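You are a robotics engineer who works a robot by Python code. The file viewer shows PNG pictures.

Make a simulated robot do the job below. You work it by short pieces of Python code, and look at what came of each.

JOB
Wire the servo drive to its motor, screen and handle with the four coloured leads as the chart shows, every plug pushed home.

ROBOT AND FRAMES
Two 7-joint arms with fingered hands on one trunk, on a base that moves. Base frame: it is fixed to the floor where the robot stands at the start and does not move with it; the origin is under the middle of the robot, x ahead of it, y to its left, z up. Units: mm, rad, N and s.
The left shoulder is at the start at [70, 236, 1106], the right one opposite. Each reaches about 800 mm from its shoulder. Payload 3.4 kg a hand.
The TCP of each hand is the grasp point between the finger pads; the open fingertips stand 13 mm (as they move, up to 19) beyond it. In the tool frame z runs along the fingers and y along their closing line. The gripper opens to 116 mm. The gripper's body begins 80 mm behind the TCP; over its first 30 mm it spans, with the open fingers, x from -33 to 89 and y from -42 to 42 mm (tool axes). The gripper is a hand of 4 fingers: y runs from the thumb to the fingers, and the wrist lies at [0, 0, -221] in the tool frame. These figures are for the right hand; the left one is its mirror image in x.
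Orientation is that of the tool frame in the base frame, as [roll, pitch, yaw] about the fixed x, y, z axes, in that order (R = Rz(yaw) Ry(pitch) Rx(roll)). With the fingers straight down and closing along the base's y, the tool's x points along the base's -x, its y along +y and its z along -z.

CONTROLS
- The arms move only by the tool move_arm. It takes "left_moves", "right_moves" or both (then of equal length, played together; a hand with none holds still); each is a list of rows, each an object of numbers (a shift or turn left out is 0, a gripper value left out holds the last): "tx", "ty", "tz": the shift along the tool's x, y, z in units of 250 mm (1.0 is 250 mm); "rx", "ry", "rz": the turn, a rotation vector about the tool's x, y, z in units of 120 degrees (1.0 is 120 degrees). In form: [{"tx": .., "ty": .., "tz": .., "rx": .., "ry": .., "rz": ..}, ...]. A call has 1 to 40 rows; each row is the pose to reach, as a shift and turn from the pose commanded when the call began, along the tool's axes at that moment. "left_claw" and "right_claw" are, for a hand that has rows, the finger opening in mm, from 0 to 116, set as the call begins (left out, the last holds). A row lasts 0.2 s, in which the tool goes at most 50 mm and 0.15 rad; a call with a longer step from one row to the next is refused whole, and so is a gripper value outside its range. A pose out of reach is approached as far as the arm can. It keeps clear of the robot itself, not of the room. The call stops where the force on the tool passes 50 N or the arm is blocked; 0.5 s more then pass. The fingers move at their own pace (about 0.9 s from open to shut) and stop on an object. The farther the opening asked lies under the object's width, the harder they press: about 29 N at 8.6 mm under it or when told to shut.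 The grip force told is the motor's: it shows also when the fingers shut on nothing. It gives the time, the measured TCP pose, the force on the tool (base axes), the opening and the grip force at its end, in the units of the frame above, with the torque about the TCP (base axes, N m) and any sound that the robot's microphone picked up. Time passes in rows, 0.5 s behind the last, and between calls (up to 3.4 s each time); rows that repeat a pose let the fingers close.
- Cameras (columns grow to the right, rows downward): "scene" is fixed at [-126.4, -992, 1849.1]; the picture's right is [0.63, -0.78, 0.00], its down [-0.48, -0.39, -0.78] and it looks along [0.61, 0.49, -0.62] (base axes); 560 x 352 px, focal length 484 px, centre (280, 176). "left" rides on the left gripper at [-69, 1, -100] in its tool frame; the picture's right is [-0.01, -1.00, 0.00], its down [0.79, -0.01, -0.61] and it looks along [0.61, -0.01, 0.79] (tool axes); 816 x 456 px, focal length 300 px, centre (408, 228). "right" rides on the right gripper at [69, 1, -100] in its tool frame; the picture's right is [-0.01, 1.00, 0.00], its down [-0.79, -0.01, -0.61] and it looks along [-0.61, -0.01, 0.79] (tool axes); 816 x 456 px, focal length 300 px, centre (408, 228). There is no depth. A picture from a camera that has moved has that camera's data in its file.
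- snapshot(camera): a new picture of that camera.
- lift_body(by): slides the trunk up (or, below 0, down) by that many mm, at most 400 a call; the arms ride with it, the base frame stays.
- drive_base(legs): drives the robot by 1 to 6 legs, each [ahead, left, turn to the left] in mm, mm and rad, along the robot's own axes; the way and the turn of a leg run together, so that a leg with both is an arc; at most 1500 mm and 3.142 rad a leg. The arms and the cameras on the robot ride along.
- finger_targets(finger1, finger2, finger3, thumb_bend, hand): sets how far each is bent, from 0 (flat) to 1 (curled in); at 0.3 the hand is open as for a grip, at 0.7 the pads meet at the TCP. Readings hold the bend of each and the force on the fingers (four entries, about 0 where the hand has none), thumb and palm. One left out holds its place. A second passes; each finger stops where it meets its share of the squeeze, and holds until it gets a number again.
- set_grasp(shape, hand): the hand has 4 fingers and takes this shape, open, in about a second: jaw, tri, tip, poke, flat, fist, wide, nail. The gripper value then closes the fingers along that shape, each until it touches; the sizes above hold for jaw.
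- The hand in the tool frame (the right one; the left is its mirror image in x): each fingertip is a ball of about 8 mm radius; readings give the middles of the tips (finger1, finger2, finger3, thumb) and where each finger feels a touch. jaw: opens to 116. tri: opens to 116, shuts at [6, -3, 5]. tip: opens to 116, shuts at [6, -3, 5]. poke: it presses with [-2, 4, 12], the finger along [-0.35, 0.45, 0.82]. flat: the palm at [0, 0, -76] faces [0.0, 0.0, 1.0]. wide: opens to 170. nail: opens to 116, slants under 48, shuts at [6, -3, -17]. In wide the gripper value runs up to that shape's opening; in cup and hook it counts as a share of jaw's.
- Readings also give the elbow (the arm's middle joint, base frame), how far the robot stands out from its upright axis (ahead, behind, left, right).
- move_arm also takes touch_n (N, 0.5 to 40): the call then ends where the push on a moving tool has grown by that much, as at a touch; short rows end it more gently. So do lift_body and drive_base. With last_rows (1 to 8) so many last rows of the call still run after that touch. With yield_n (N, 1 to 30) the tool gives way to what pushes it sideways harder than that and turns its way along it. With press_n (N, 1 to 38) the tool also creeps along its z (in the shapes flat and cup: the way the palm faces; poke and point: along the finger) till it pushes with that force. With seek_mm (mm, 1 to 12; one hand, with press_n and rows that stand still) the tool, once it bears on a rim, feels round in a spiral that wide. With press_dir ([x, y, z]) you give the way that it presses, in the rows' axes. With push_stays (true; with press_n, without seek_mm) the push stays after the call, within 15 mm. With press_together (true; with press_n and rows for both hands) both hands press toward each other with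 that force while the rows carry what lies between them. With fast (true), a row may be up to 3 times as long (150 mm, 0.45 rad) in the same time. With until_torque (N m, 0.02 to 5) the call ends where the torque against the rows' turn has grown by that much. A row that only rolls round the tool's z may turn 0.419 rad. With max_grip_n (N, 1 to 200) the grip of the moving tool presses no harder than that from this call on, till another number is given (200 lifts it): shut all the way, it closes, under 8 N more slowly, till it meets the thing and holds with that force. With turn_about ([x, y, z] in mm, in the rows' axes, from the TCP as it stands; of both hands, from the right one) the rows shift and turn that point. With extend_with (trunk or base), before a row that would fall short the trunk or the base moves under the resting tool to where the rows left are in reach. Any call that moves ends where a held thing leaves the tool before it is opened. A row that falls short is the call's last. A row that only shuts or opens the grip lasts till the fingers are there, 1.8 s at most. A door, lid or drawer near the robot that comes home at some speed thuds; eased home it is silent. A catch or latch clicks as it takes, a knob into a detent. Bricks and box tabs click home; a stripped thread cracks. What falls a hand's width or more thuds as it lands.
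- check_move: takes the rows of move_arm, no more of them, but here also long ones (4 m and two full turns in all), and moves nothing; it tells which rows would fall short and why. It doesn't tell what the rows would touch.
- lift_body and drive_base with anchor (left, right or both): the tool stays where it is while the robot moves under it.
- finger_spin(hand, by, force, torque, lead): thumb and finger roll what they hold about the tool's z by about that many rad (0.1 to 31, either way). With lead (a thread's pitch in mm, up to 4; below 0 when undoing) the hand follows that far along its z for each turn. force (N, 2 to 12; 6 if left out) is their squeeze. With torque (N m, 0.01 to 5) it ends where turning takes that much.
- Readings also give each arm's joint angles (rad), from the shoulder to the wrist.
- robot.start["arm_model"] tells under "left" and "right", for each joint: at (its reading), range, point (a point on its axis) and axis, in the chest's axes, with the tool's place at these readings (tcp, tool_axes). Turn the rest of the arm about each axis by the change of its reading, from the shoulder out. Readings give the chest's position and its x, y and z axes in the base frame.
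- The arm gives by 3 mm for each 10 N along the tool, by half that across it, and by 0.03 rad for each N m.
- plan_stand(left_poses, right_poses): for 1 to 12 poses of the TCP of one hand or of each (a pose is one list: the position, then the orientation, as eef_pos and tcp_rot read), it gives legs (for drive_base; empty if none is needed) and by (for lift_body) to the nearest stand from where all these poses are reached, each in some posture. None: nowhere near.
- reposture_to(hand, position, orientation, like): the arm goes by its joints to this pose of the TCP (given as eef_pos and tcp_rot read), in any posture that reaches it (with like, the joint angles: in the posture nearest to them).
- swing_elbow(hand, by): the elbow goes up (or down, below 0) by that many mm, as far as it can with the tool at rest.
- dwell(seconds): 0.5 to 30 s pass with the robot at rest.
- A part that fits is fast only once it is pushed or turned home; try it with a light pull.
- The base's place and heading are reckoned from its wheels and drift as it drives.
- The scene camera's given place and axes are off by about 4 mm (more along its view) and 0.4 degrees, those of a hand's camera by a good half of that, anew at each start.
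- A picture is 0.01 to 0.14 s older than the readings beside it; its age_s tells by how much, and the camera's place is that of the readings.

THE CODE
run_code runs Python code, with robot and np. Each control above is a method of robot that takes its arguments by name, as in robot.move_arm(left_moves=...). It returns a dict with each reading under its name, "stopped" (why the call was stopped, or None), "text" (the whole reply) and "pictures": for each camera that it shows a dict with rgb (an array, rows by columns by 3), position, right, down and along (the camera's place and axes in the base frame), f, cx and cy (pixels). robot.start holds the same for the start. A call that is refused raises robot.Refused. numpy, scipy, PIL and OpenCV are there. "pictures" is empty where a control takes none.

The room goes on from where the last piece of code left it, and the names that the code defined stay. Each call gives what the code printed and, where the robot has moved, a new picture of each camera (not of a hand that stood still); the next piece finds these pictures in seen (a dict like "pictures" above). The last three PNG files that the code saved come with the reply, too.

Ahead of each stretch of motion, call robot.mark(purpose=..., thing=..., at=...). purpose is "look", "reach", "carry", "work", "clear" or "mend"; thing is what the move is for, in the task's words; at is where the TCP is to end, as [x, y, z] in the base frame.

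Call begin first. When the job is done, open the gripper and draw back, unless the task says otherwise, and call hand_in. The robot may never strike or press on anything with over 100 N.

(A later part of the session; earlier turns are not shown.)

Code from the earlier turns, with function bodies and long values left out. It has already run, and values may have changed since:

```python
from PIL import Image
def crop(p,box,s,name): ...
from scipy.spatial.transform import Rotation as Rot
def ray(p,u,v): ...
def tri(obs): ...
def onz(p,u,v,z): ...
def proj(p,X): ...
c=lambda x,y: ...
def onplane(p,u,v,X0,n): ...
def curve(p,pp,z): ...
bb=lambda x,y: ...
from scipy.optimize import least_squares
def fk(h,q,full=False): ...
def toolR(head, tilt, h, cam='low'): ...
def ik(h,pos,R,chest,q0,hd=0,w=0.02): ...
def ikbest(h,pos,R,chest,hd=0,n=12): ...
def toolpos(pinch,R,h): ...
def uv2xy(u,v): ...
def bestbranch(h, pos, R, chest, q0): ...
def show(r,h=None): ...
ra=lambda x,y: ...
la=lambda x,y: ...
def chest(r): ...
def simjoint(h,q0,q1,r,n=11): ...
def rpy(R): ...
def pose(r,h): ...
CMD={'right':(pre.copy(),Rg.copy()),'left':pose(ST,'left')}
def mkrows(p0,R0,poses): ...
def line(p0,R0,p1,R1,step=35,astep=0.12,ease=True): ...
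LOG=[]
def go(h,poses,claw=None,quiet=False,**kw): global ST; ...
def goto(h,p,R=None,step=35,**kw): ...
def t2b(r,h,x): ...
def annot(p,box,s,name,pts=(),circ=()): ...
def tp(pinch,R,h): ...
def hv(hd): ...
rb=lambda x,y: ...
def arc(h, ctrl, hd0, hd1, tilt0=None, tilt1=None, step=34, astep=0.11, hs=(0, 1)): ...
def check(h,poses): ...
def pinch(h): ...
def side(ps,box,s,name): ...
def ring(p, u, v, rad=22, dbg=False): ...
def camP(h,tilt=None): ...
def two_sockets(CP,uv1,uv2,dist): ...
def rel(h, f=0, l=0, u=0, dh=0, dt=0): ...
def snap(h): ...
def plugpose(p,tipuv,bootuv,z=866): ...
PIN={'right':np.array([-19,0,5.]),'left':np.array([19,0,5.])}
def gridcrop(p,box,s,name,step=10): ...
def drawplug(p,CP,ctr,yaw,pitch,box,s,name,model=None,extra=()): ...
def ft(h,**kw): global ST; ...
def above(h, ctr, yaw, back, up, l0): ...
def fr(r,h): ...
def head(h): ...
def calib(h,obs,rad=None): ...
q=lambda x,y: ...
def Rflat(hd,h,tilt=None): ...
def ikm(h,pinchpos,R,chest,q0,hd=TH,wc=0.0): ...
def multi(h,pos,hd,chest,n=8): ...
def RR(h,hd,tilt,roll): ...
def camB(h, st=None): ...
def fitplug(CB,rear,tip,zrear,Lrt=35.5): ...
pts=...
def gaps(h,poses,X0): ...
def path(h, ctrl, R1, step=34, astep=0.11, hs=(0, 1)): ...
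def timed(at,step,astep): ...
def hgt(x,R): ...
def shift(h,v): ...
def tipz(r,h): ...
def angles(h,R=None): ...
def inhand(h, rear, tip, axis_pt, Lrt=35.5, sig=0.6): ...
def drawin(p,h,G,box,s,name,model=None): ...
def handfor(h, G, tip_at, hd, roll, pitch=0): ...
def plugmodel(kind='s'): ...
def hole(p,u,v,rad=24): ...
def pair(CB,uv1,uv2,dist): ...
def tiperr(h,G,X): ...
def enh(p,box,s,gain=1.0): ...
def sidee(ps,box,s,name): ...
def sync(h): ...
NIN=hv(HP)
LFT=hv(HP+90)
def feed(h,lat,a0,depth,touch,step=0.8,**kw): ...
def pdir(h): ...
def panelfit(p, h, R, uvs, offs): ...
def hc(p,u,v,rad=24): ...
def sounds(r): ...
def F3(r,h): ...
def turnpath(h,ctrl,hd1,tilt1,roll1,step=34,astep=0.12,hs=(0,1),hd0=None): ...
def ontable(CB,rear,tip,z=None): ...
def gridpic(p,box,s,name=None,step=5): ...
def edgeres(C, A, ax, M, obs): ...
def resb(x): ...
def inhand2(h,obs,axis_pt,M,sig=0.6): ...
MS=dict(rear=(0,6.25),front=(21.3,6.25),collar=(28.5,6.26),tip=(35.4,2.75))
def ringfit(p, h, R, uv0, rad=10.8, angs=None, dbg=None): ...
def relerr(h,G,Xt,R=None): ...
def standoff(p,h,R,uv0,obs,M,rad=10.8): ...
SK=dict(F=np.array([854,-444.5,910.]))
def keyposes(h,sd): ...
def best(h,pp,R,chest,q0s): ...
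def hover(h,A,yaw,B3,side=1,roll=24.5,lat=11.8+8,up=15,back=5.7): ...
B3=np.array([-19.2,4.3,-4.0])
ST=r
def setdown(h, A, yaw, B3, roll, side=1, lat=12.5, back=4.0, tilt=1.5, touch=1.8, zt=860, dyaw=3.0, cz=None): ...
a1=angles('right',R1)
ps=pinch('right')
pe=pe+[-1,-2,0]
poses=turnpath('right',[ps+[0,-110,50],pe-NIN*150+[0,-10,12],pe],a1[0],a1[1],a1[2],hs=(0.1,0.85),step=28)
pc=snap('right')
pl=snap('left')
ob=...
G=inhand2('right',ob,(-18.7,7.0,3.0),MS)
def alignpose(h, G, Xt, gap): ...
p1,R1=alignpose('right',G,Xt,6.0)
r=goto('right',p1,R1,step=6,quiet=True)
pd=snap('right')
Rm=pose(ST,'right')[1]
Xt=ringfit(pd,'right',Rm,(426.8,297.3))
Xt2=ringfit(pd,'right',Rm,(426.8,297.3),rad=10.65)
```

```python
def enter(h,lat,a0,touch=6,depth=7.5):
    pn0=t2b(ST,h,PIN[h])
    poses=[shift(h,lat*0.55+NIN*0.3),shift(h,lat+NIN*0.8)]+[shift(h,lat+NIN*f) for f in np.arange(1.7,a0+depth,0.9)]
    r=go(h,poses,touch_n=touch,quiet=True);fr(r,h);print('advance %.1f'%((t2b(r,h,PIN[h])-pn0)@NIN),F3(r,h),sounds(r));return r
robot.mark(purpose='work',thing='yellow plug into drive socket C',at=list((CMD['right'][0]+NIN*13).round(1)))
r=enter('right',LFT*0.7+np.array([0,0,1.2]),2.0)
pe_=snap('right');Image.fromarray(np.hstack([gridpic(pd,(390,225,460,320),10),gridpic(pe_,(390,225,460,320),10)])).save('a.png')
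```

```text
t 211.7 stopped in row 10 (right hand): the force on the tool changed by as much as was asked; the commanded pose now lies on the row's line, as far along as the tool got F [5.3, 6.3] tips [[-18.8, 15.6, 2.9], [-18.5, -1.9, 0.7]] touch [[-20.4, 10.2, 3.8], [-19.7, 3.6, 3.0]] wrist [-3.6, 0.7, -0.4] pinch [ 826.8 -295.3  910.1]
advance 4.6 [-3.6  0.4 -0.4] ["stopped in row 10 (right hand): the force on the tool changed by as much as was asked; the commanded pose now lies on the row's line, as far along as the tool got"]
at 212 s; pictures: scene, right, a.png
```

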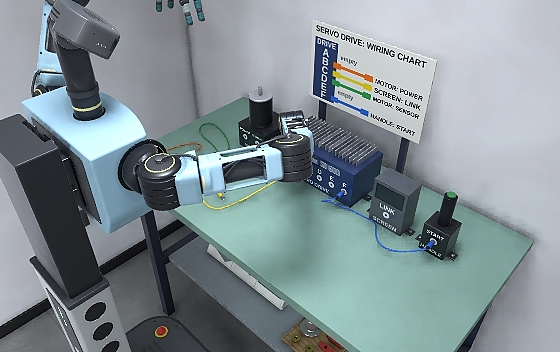

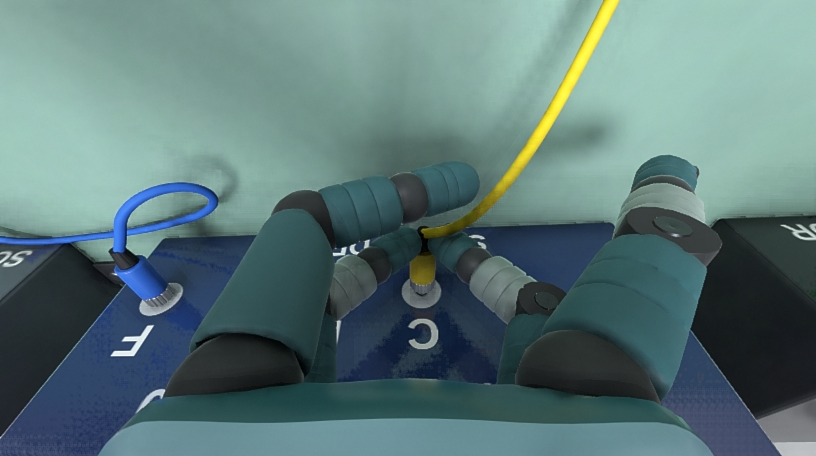

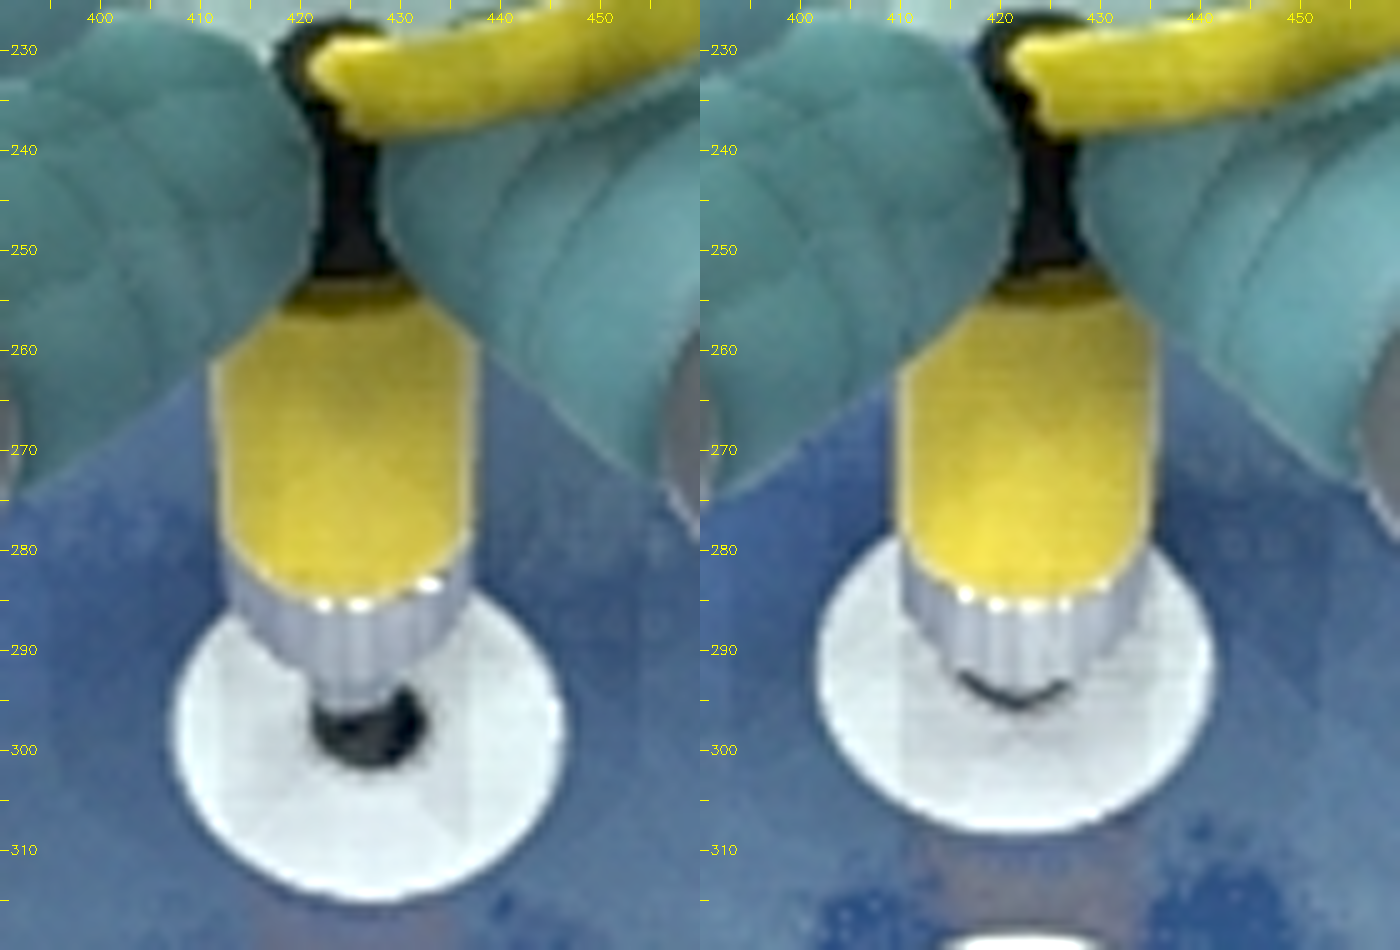

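```python
ob={k:np.array(v) for k,v in dict(rear=[(418.5,255.8),(424,256.3),(431,254.8)],front=[(411,279),(414.5,283.2),(422,285.3),(430,283.3),(434,279)],collar=[(411,286),(415,291.3),(429,291.3),(433.5,286)],side=[(409.5,264),(409.7,275),(436.2,259),(435,274)]).items()}
G2=inhand2('right',ob,(-18.7,6.8,3.0),MS)
Rm=pose(ST,'right')[1]
Xt=ringfit(pe_,'right',Rm,(421.5,291),rad=10.7);d=relerr('right',G2,Xt,Rm);print(t2b(ST,'right',Xt),angles('right',Rm))
v=Rm@(Xt-G2['pin']);print('hole - pinch',v@NIN,v@LFT,v[2])
```

```text
shoulder ahead 2.1 dy 0.3 dz 6.1 pinch [-18.7   6.5   2.7] tip [-56.    6.6   6.8] max res 0.24
ring n 27 rms 0.05 centre px [421.4 290.8] tool [-55.6   6.4   6.5]
hole - tipball: ahead -0.5 left -0.2 up 0.2  plug heading -6.5 pitch 0.7
[ 863.49946122 -299.96579551  910.86390563] (np.float64(-6.7267293272399895), np.float64(6.818206327994274), np.float64(0.09060697837303237))
hole - pinch 37.00908346909456 -1.464875461481396 0.6561584060630422
at 212 s; pictures: none, as the robot has not moved
```

```python
r=feed('right',LFT*(-1.4)+np.array([0,0,0.5]),0,22,15.5,step=1.0);print(F3(r,'right'),sounds(r))
pg=snap('right');Image.fromarray(np.hstack([gridpic(pe_,(390,225,460,320),10),gridpic(pg,(390,225,460,320),10)])).save('a.png')
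```

```text
t 215.3 stopped in row 15 (right hand): the force on the tool changed by as much as was asked; the commanded pose now lies on the row's line, as far along as the tool got F [9.2, 5.1] tips [[-18.9, 14.8, 2.7], [-18.7, -3.8, 2.8]] touch [[-21.8, 12.0, 4.1], [-21.2, 1.7, 4.2]] wrist [-9.1, 2.3, 2.3] pinch [ 833.3 -297.4  909.8]
advance 6.7 of 22.0 ['heard: snap']
[-9.3  1.6  2.3] ['heard: snap', "stopped in row 15 (right hand): the force on the tool changed by as much as was asked; the commanded pose now lies on the row's line, as far along as the tool got"]
at 215 s; pictures: scene, right, a.png
```

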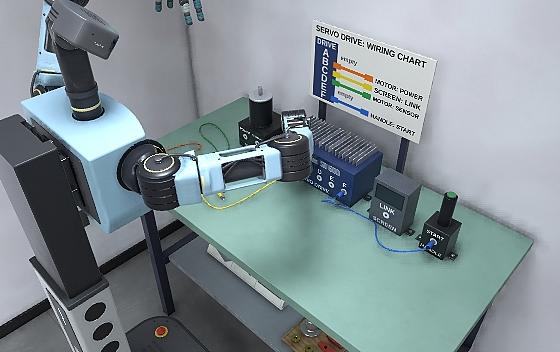

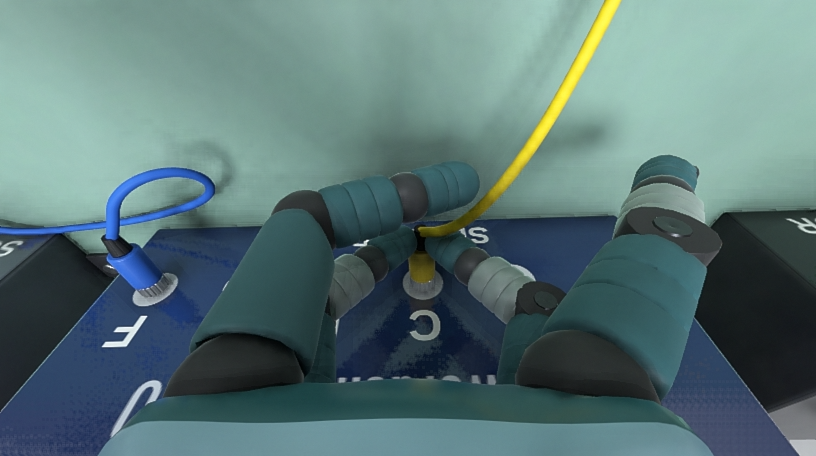

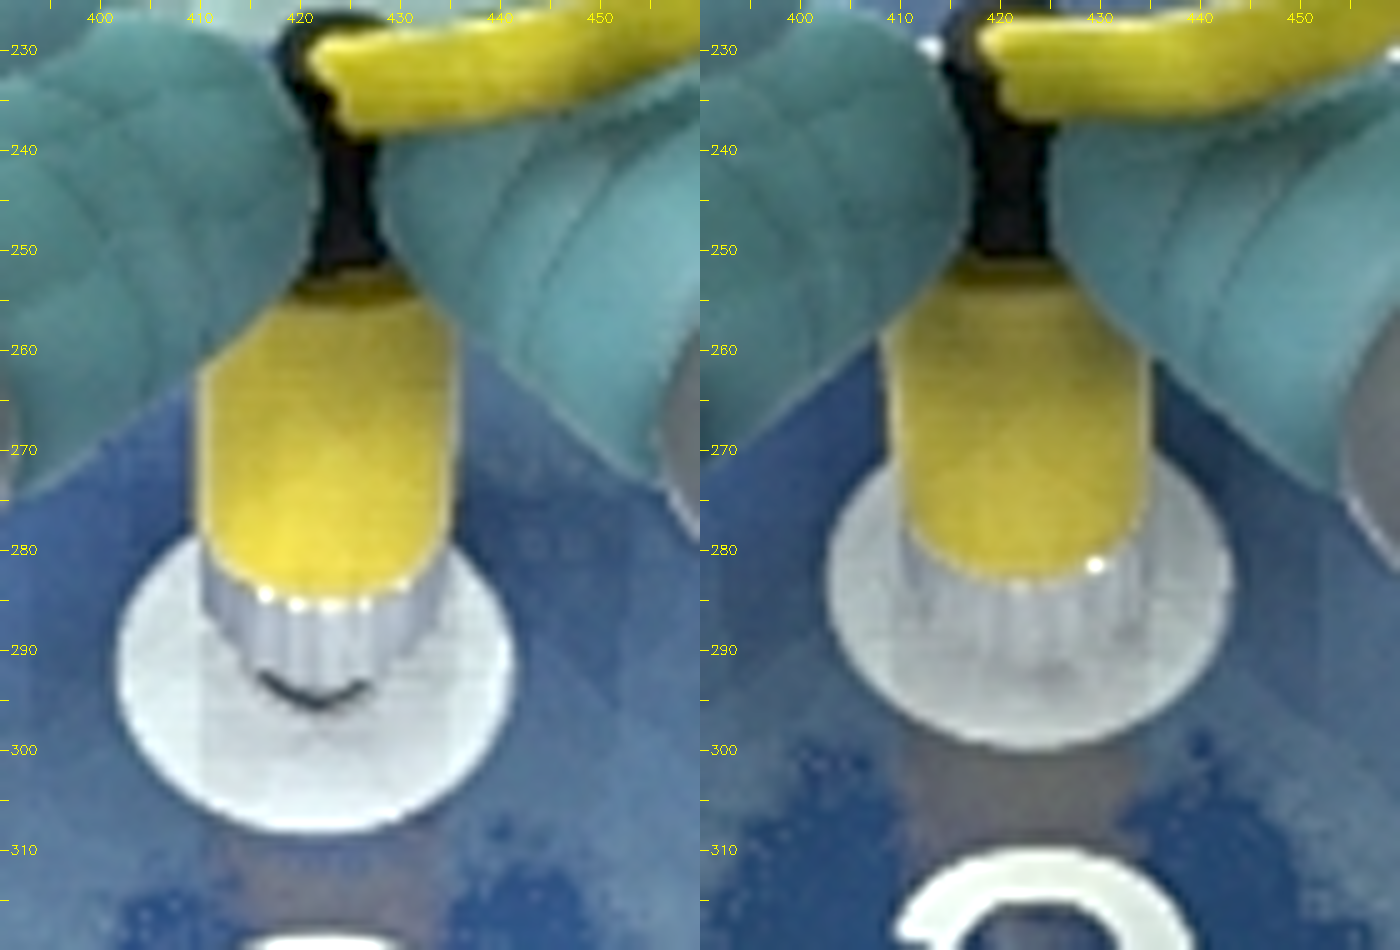

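```python
ob={k:np.array(v) for k,v in dict(rear=[(415,253.3),(421,253.8),(427.5,253.5)],front=[(411,277),(414.5,281),(422,283),(429.5,281.3),(434,277)],side=[(408.3,261),(409.5,271),(435.2,262),(435,271)]).items()}
standoff(pg,'right',pose(ST,'right')[1],(422.8,282.5),ob,MS)
def pulltest(h,want=3.5):
    f=-F3(ST,h)[0];D=(f+want)*0.53;pn0=t2b(ST,h,PIN[h])
    r=go(h,[shift(h,-NIN*D*s) for s in (0.25,0.5,0.7,0.87,1)],quiet=True);fr(r,h);print(F3(r,h),'moved %.1f'%((t2b(r,h,PIN[h])-pn0)@NIN),sounds(r));return r
r=pulltest('right')
ph=snap('right');Image.fromarray(np.hstack([gridpic(pg,(390,225,460,320),10),gridpic(ph,(390,225,460,320),10)])).save('a.png')
```

```text
ring n 10 rms 0.05 centre px [422.9 282.4] tool [-50.3   7.2   7.8]
rear face from ring 29.1 yaw 1.2 pitch 1.2 front from ring 7.8 max res 0.41
t 216.5 None F [3.9, 2.5] tips [[-19.1, 14.5, 1.9], [-19.7, -5.6, 3.7]] touch [[-19.6, 8.4, 4.1], [-18.5, 1.1, 5.4]] wrist [5.4, 1.3, 1.1] pinch [ 830.9 -298.8  910.6]
[5.3 1.7 1.1] moved -2.4 []
at 217 s; pictures: scene, a.png
```

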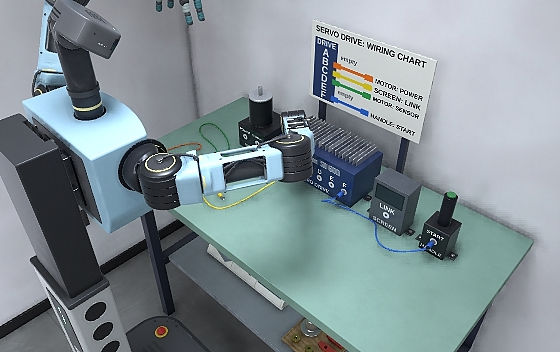

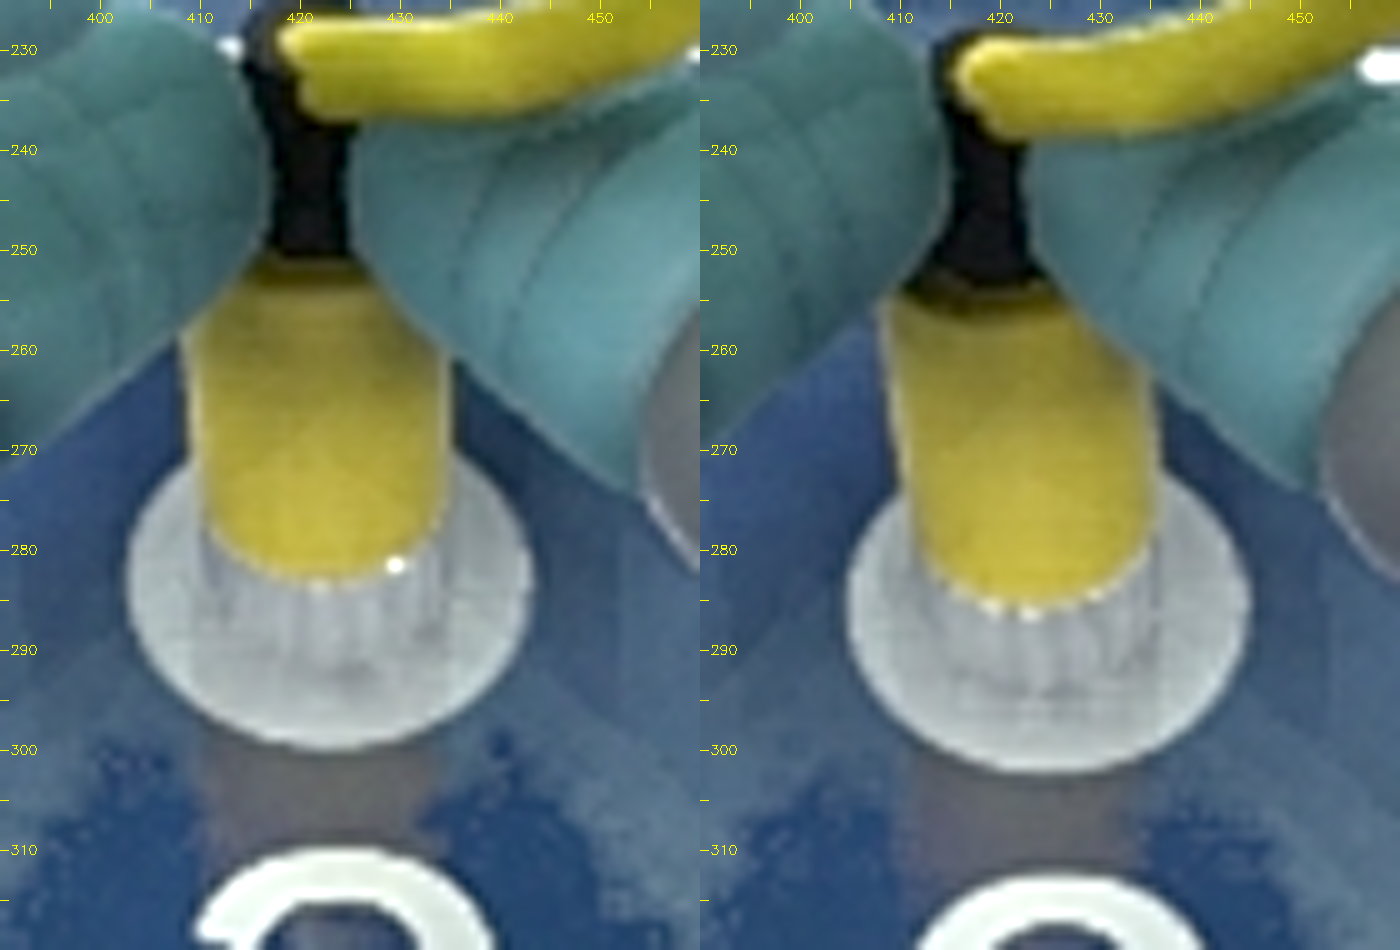

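```python
robot.mark(purpose='clear',thing='yellow plug in drive socket C',at=[810,-305,950])
r=ft('right',finger2=0.5);sync('right')
pl=snap('left');gridpic(pl,(405,20,515,110),9,'a.png')
pi_=snap('right');gridpic(pi_,(385,200,500,315),8,'b.png')
```

```text
t 217.8 bend [0.05, 0.5, 0.72, 0.9] F [0.0, 0.0] tips [[-19.1, 37.0, 4.1], [-19.1, -5.2, 3.2]] touch [0, 0] wrist [-0.4, 0.0, -0.3] None
at 218 s; pictures: scene, a.png, b.png
```

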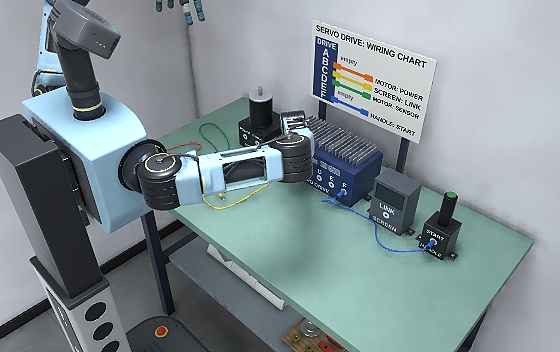

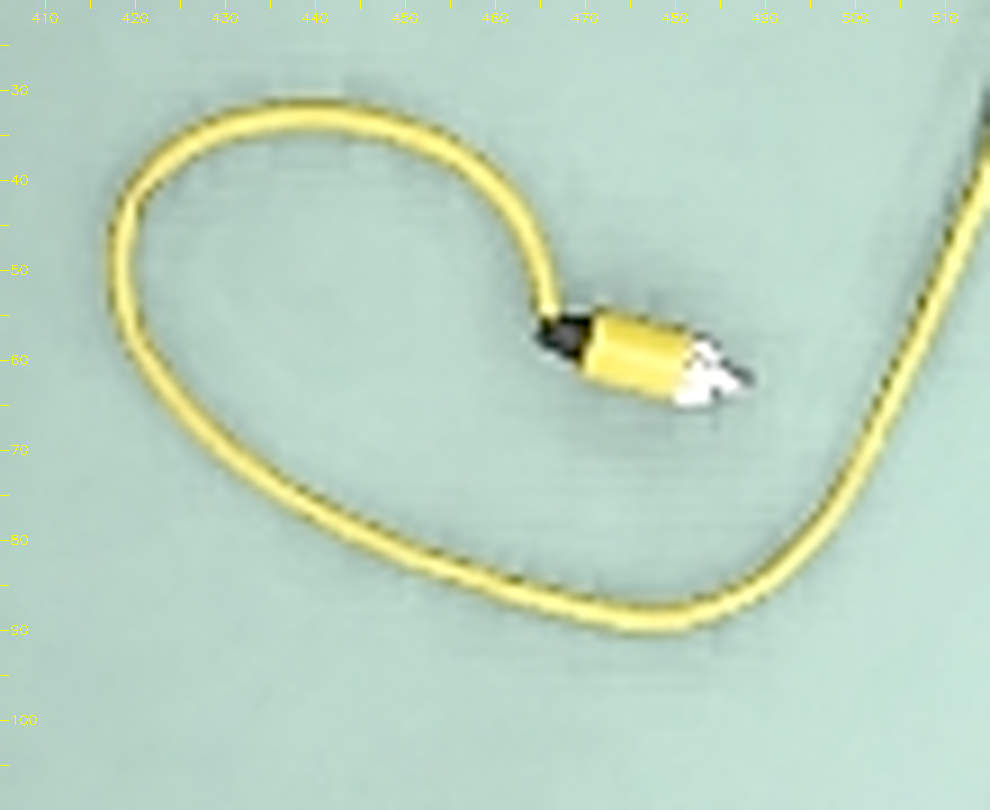

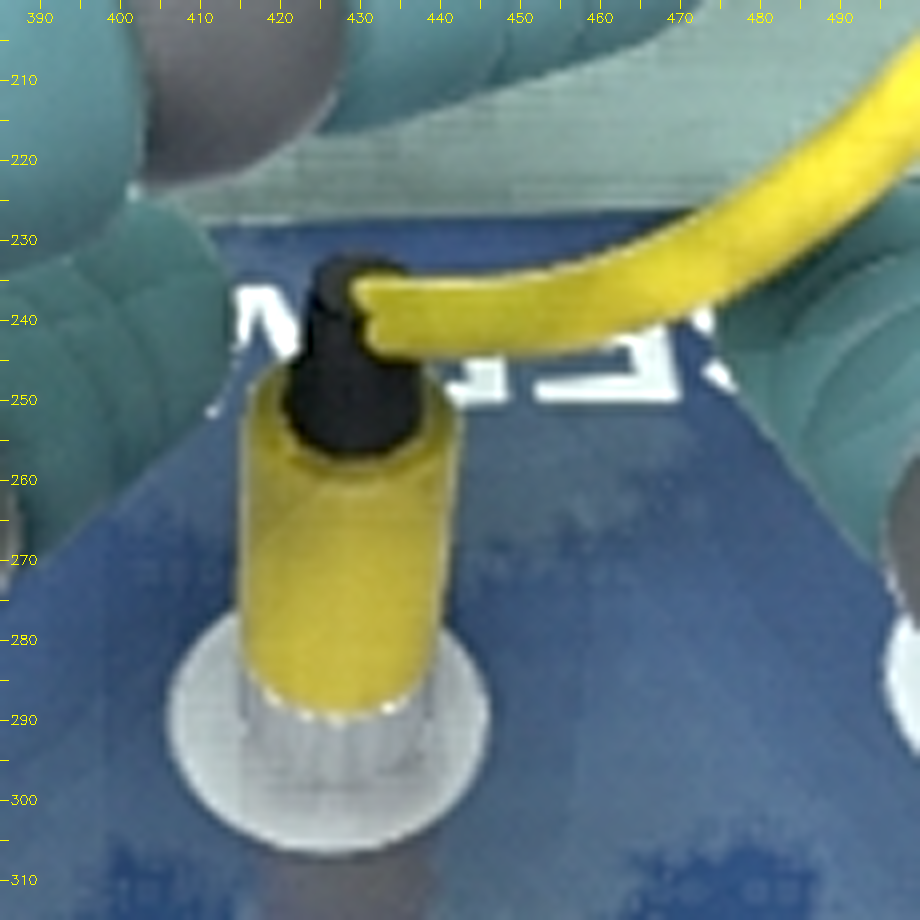

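```python
A,yw=ontable(pl,(470.7,58.3),(487.2,62.0));A=A+[0.8,-1.8,0]
p1,R1=hover('right',A,yw+3,B3,up=16)
PIN['right']=np.array([-19.3,9.0,2.0])
pe=p1+R1@PIN['right']
def liftoff(h,sh=4,side=1): return [shift(h,-LFT*sh*0.4*side+[0,0,1.5]),shift(h,-LFT*sh*0.85*side+[0,0,6]),shift(h,-LFT*sh*side+[0,0,15]),shift(h,-LFT*sh*side+[0,0,30]-NIN*2)]
poses=liftoff('right',2)
save=CMD['right'];CMD['right']=poses[-1];p_=pinch('right')
poses+=turnpath('right',[p_+[-15,0,45],pe+[10,-30,110],pe],yw+3,1.5,24.5,hs=(0.2,0.9))
CMD['right']=save
check('right',poses);print(gaps('right',poses,SK['C']-NIN*3))
print([round(min((p+R@np.array(x))[2]-rad-860 for x,rad in pts.values())) for p,R in poses])
```

```text
rear [ 644.3 -122.9  866.4] yaw -105.8 len 32.5
24 every row is in reach
right fingertips at the last pose, as now bent (base frame): [[709.0, -94.0, 921.0], [660.0, -122.0, 890.0], [622.0, -114.0, 873.0], [643.0, -79.0, 895.0]]
[23, 23, 23, 25, 36, 51, 55, 59, 65, 73, 81, 91, 102, 113, 119, 125, 130, 136, 141, 146, 150, 153, 159, 162]
[41, 46, 55, 70, 83, 91, 95, 97, 100, 102, 103, 104, 103, 102, 99, 95, 89, 82, 75, 66, 58, 49, 34, 17]
at 218 s; pictures: scene
```

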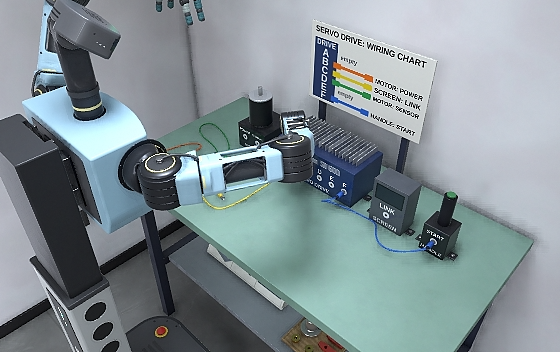

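```python
p1,R1=hover('right',A,yw+3,B3,up=26,lat=24);pe=p1+R1@PIN['right']
poses=liftoff('right',2)
save=CMD['right'];CMD['right']=poses[-1];p_=pinch('right')
poses+=turnpath('right',[p_+[-15,0,45],pe+[10,-30,100],pe],yw+3,1.5,24.5,hs=(0.2,0.9))
CMD['right']=save
robot.mark(purpose='reach',thing='yellow lead, second plug',at=list(p1.round(1)))
r=go('right',poses,quiet=True);fr(r,'right');print(sounds(r))
r=ft('right',finger3=0.785)
pa=snap('right');gridpic(pa,(390,175,500,305),8,'a.png')
pl=snap('left');gridpic(pl,(405,20,515,110),9,'b.png')
```

```text
t 223.9 None F [0.0, 0.1] tips [[-19.2, 36.3, 3.9], [-19.1, -5.2, 3.2]] touch [0, 0] wrist [0.1, -0.3, 0.5] pinch [ 630.4 -115.9  891. ]
[]
t 224.8 bend [0.05, 0.5, 0.78, 0.9] F [0.0, 0.0] tips [[-19.2, 36.3, 3.9], [-19.6, 4.7, -4.4]] touch [0, 0] wrist [0.3, 0.2, 0.0] None
at 225 s; pictures: scene, right, a.png, b.png
```

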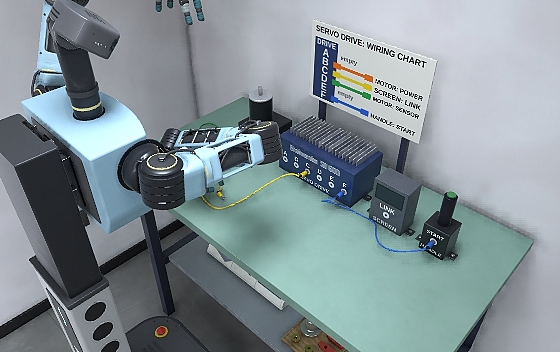

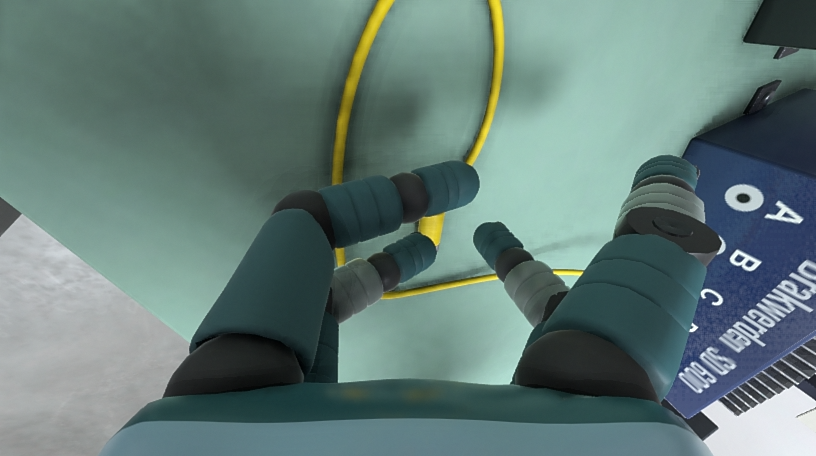

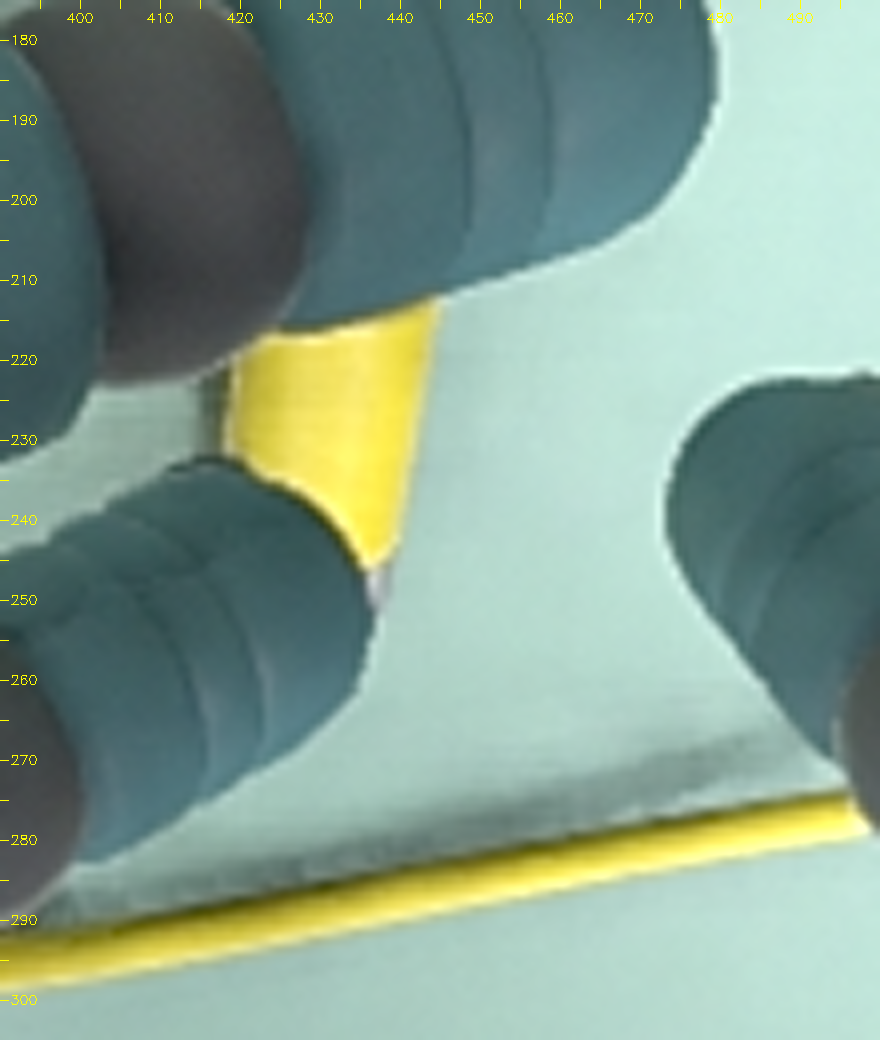

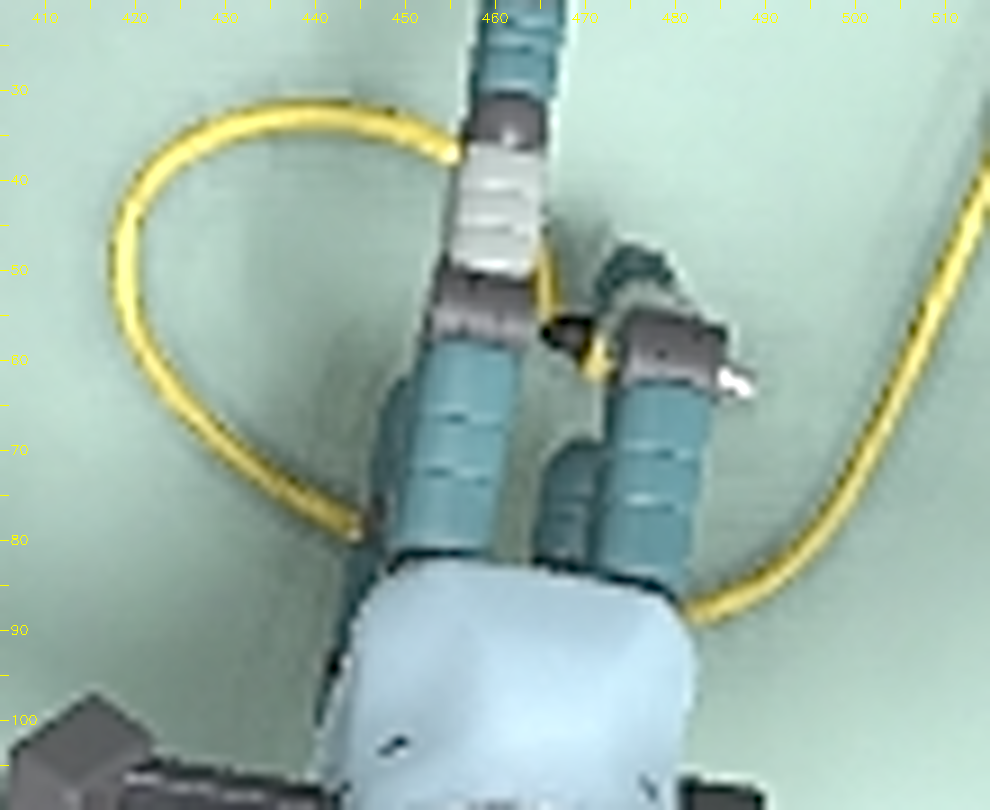

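```python
def fittable(h,obs,x0,M,st=None,pitch=False):
    CB=camB(h,st)
    def parts(x):
        pt=x[3] if pitch else 0
        ax=hv(x[2])*np.cos(np.radians(pt))+[0,0,-np.sin(np.radians(pt))];z=860+M['rear'][1]+M['collar'][0]*max(0,np.sin(np.radians(pt)))
        return np.array([x[0],x[1],z]),ax
    s=least_squares(lambda x:edgeres(CB,*parts(x),M,obs),list(x0)+([1.0] if pitch else []));print('fit',s.x.round(1),'max res %.2f'%np.abs(s.fun).max());return parts(s.x)[0],s.x[2]
ob=dict(rear=[(424,216),(431,216.3),(437,215.2)],front=[(437,246),(439,244)],side=[(419,221),(418,230),(445,214),(442.5,227),(440.3,240)])
A1,y1=fittable('right',ob,[645,-124,-106],MS);A2,y2=fittable('right',ob,[645,-124,-106],MS,ST)
A=(A1+A2)/2;yw=(y1+y2)/2
p1,R1=hover('right',A,yw+3,B3,up=11,lat=19,back=4)
r=goto('right',p1,R1,step=8,quiet=True);fr(r,'right');print(tipz(r,'right'))
pa=snap('right');gridpic(pa,(390,195,500,315),8,'a.png')
```

```text
fit [ 643.6 -123.4 -112.2] max res 3.07
fit [ 643.9 -122.4 -111.1] max res 3.14
t 226.0 None F [0.1, 0.1] tips [[-19.2, 36.3, 3.9], [-19.6, 4.7, -4.4]] touch [0, 0] wrist [-0.3, 0.3, 0.8] pinch [ 633.1 -116.1  876.3]
[np.float64(26.0), np.float64(20.3)]
at 226 s; pictures: scene, right, a.png
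```

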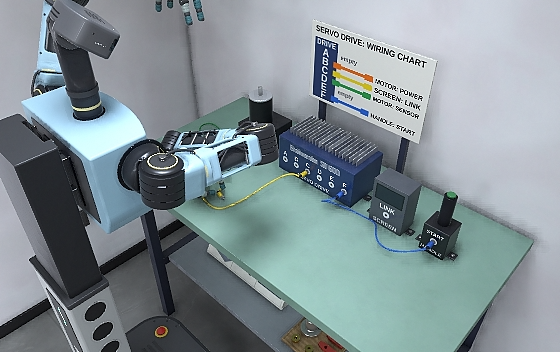

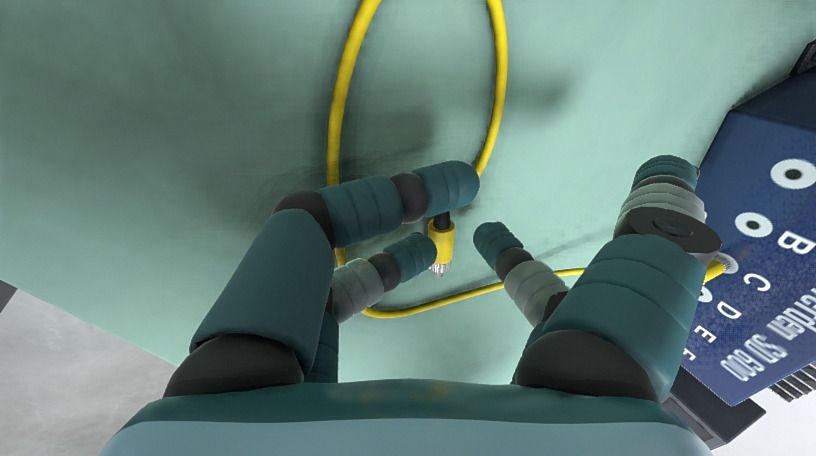

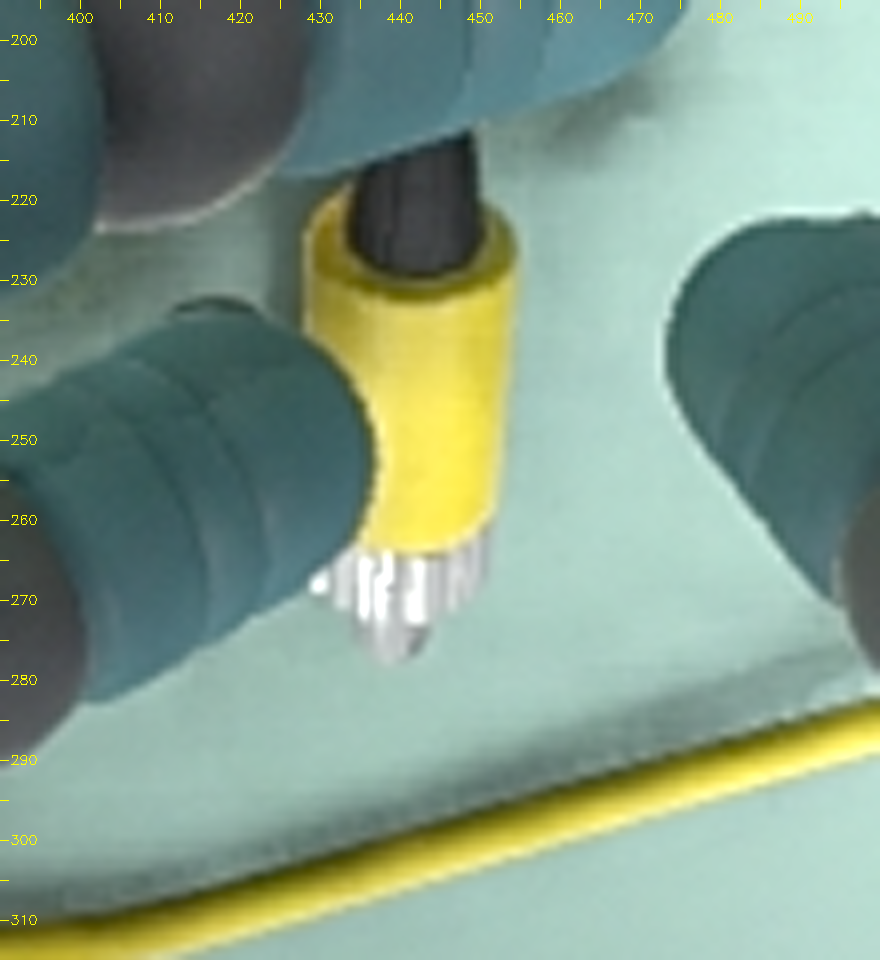

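```python
pb=snap('right');print(np.abs(pb['rgb'][215:280,425:460].astype(float)-pa['rgb'][215:280,425:460]).mean())
A1,y1=ontable(camB('right'),(441.5,224.7),(439.0,273.3));A2,y2=ontable(camB('right',ST),(441.5,224.7),(439.0,273.3))
print(CMD['right'][0],ST['right_eef_pos'],angles('right'))
```

```text
8.70124542124542
rear [ 644.8 -117.9  866.4] yaw -107.3 len 34.8
rear [ 644.7 -119.4  866.4] yaw -107.6 len 35.0
[631.23487047 -94.3072193  873.12087708] [631.0, -94.9, 873.9] (np.float64(-108.67723593485702), np.float64(1.5000000000000084), np.float64(24.500000000000004))
at 226 s; pictures: none, as the robot has not moved
```

```python
pc=snap('right')
Image.fromarray(np.hstack([gridpic(p,(415,205,465,285),9) for p in (pa,pb,pc)])).save('a.png')
```

```text
at 226 s; pictures: a.png
```

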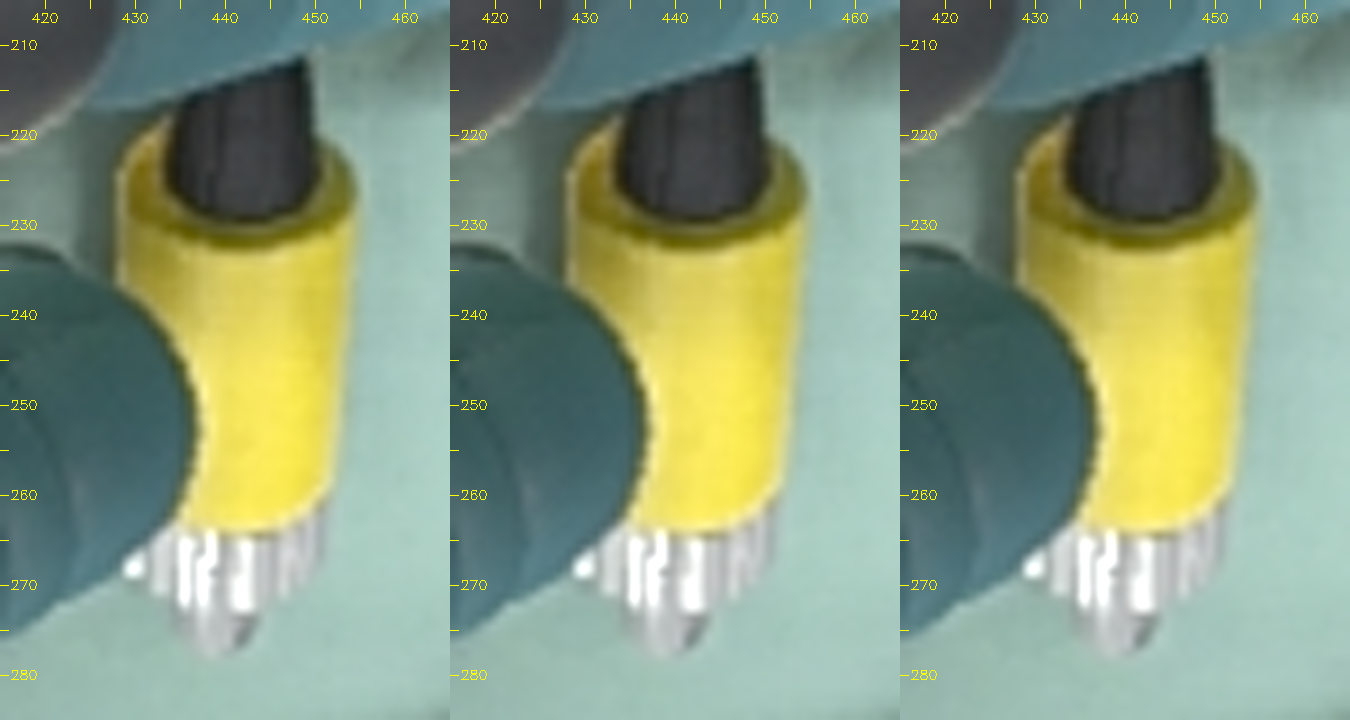

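```python
A=(A1+A2)/2;yw=(y1+y2)/2
r=setdown('right',A,yw,B3,24.5,back=4.2,touch=1.5)
pa=snap('right');gridpic(pa,(390,195,500,315),8,'a.png')
```

```text
t 229.1 stopped in row 13 (right hand): the force on the tool changed by as much as was asked; the commanded pose now lies on the row's line, as far along as the tool got F [0.0, 2.7] tips [[-19.2, 36.3, 3.9], [-19.2, 4.1, -5.5]] touch [None, [-17.6, 0.8, 1.5]] wrist [1.3, -0.3, 3.5] pinch [ 641.6 -112.8  863. ]
n 3 [0.0, 0.0, 2.7, 0.0, 0.0, 0.1] [np.float64(12.6), np.float64(7.7)]
at 229 s; pictures: scene, right, a.png
```

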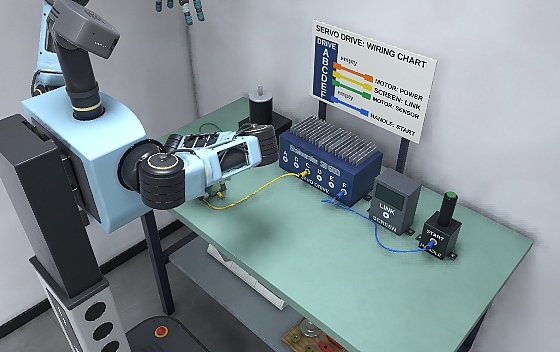

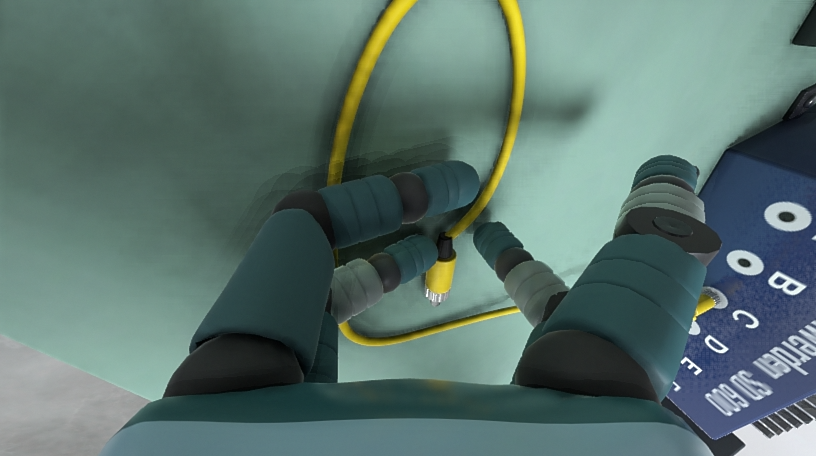

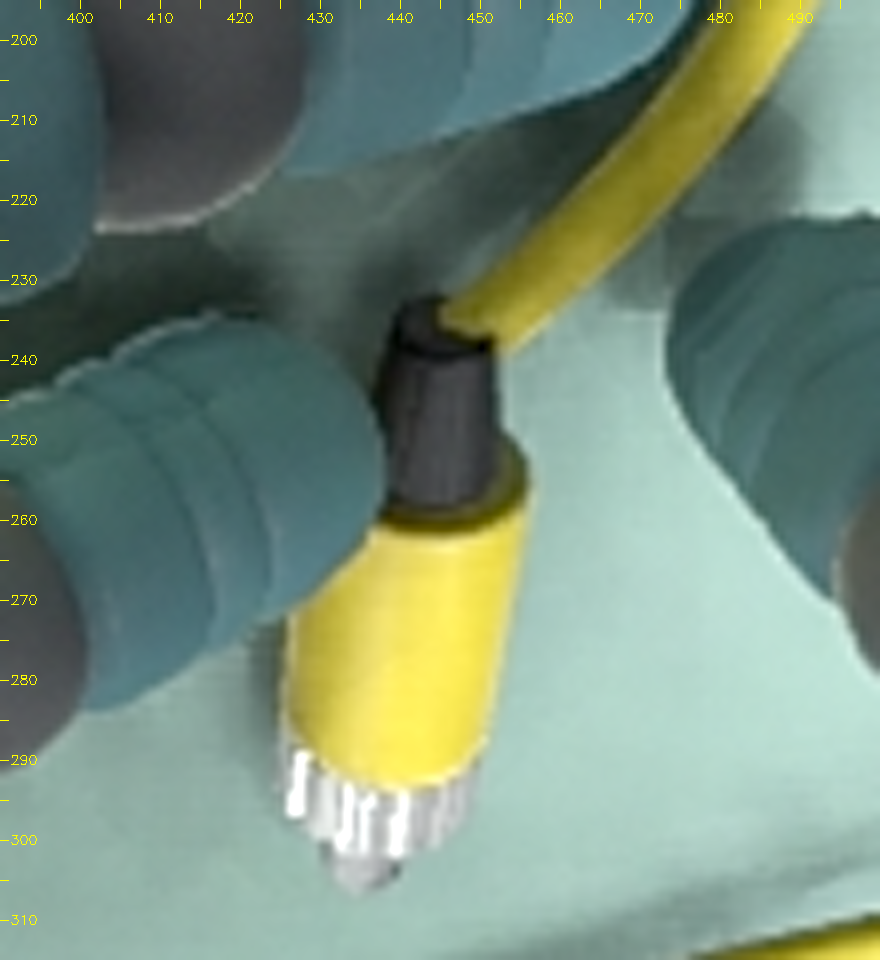

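```python
r=ft('right',finger2=0.78)
pb=snap('right');Image.fromarray(np.hstack([gridpic(pa,(400,215,480,315),8),gridpic(pb,(400,215,480,315),8)])).save('a.png')
```

```text
t 230.5 bend [0.05, 0.61, 0.78, 0.9] F [5.5, 9.6] tips [[-19.5, 21.9, 4.0], [-18.8, 4.9, -3.3]] touch [[-19.6, 18.0, 3.7], [-18.0, 6.2, -0.3]] wrist [-0.6, 0.6, 5.2] None
at 231 s; pictures: scene, a.png
```

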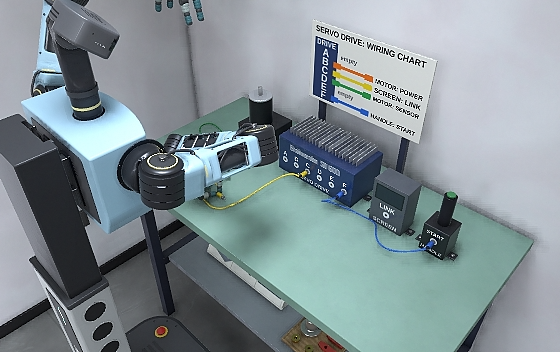

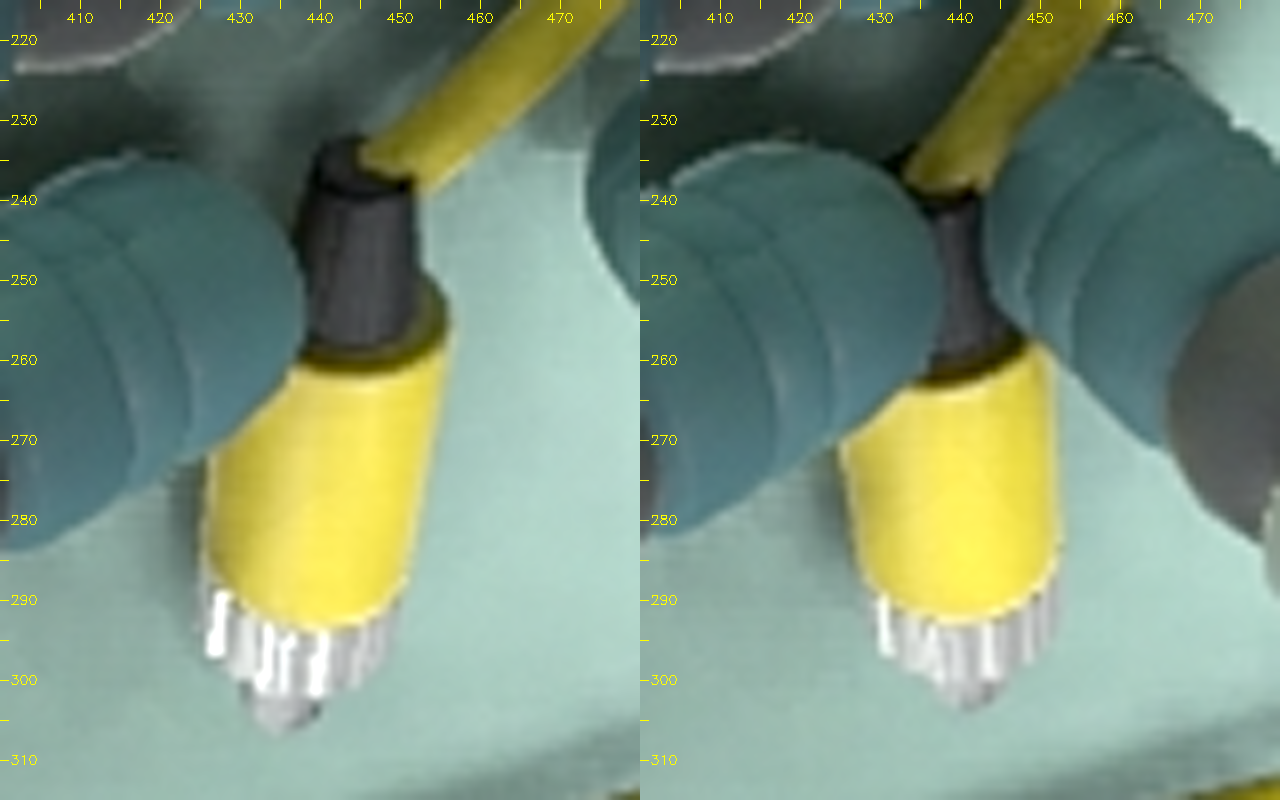

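```python
robot.mark(purpose='carry',thing='yellow lead, second plug',at=[765,-595,910])
r=go('right',[shift('right',[0,0,d]) for d in (2,5,9,14,20)],quiet=True);fr(r,'right');print(sounds(r))
pc=snap('right');Image.fromarray(np.hstack([gridpic(pb,(400,215,480,315),8),gridpic(pc,(400,215,480,315),8)])).save('a.png')
```

```text
t 232.0 None F [5.6, 7.2] tips [[-19.2, 21.3, 3.8], [-19.6, 3.6, -4.8]] touch [[-21.0, 17.1, 3.0], [-19.6, 8.4, -1.4]] wrist [0.4, 0.8, -0.1] pinch [ 641.2 -114.1  882.2]
[]
at 232 s; pictures: scene, right, a.png
```

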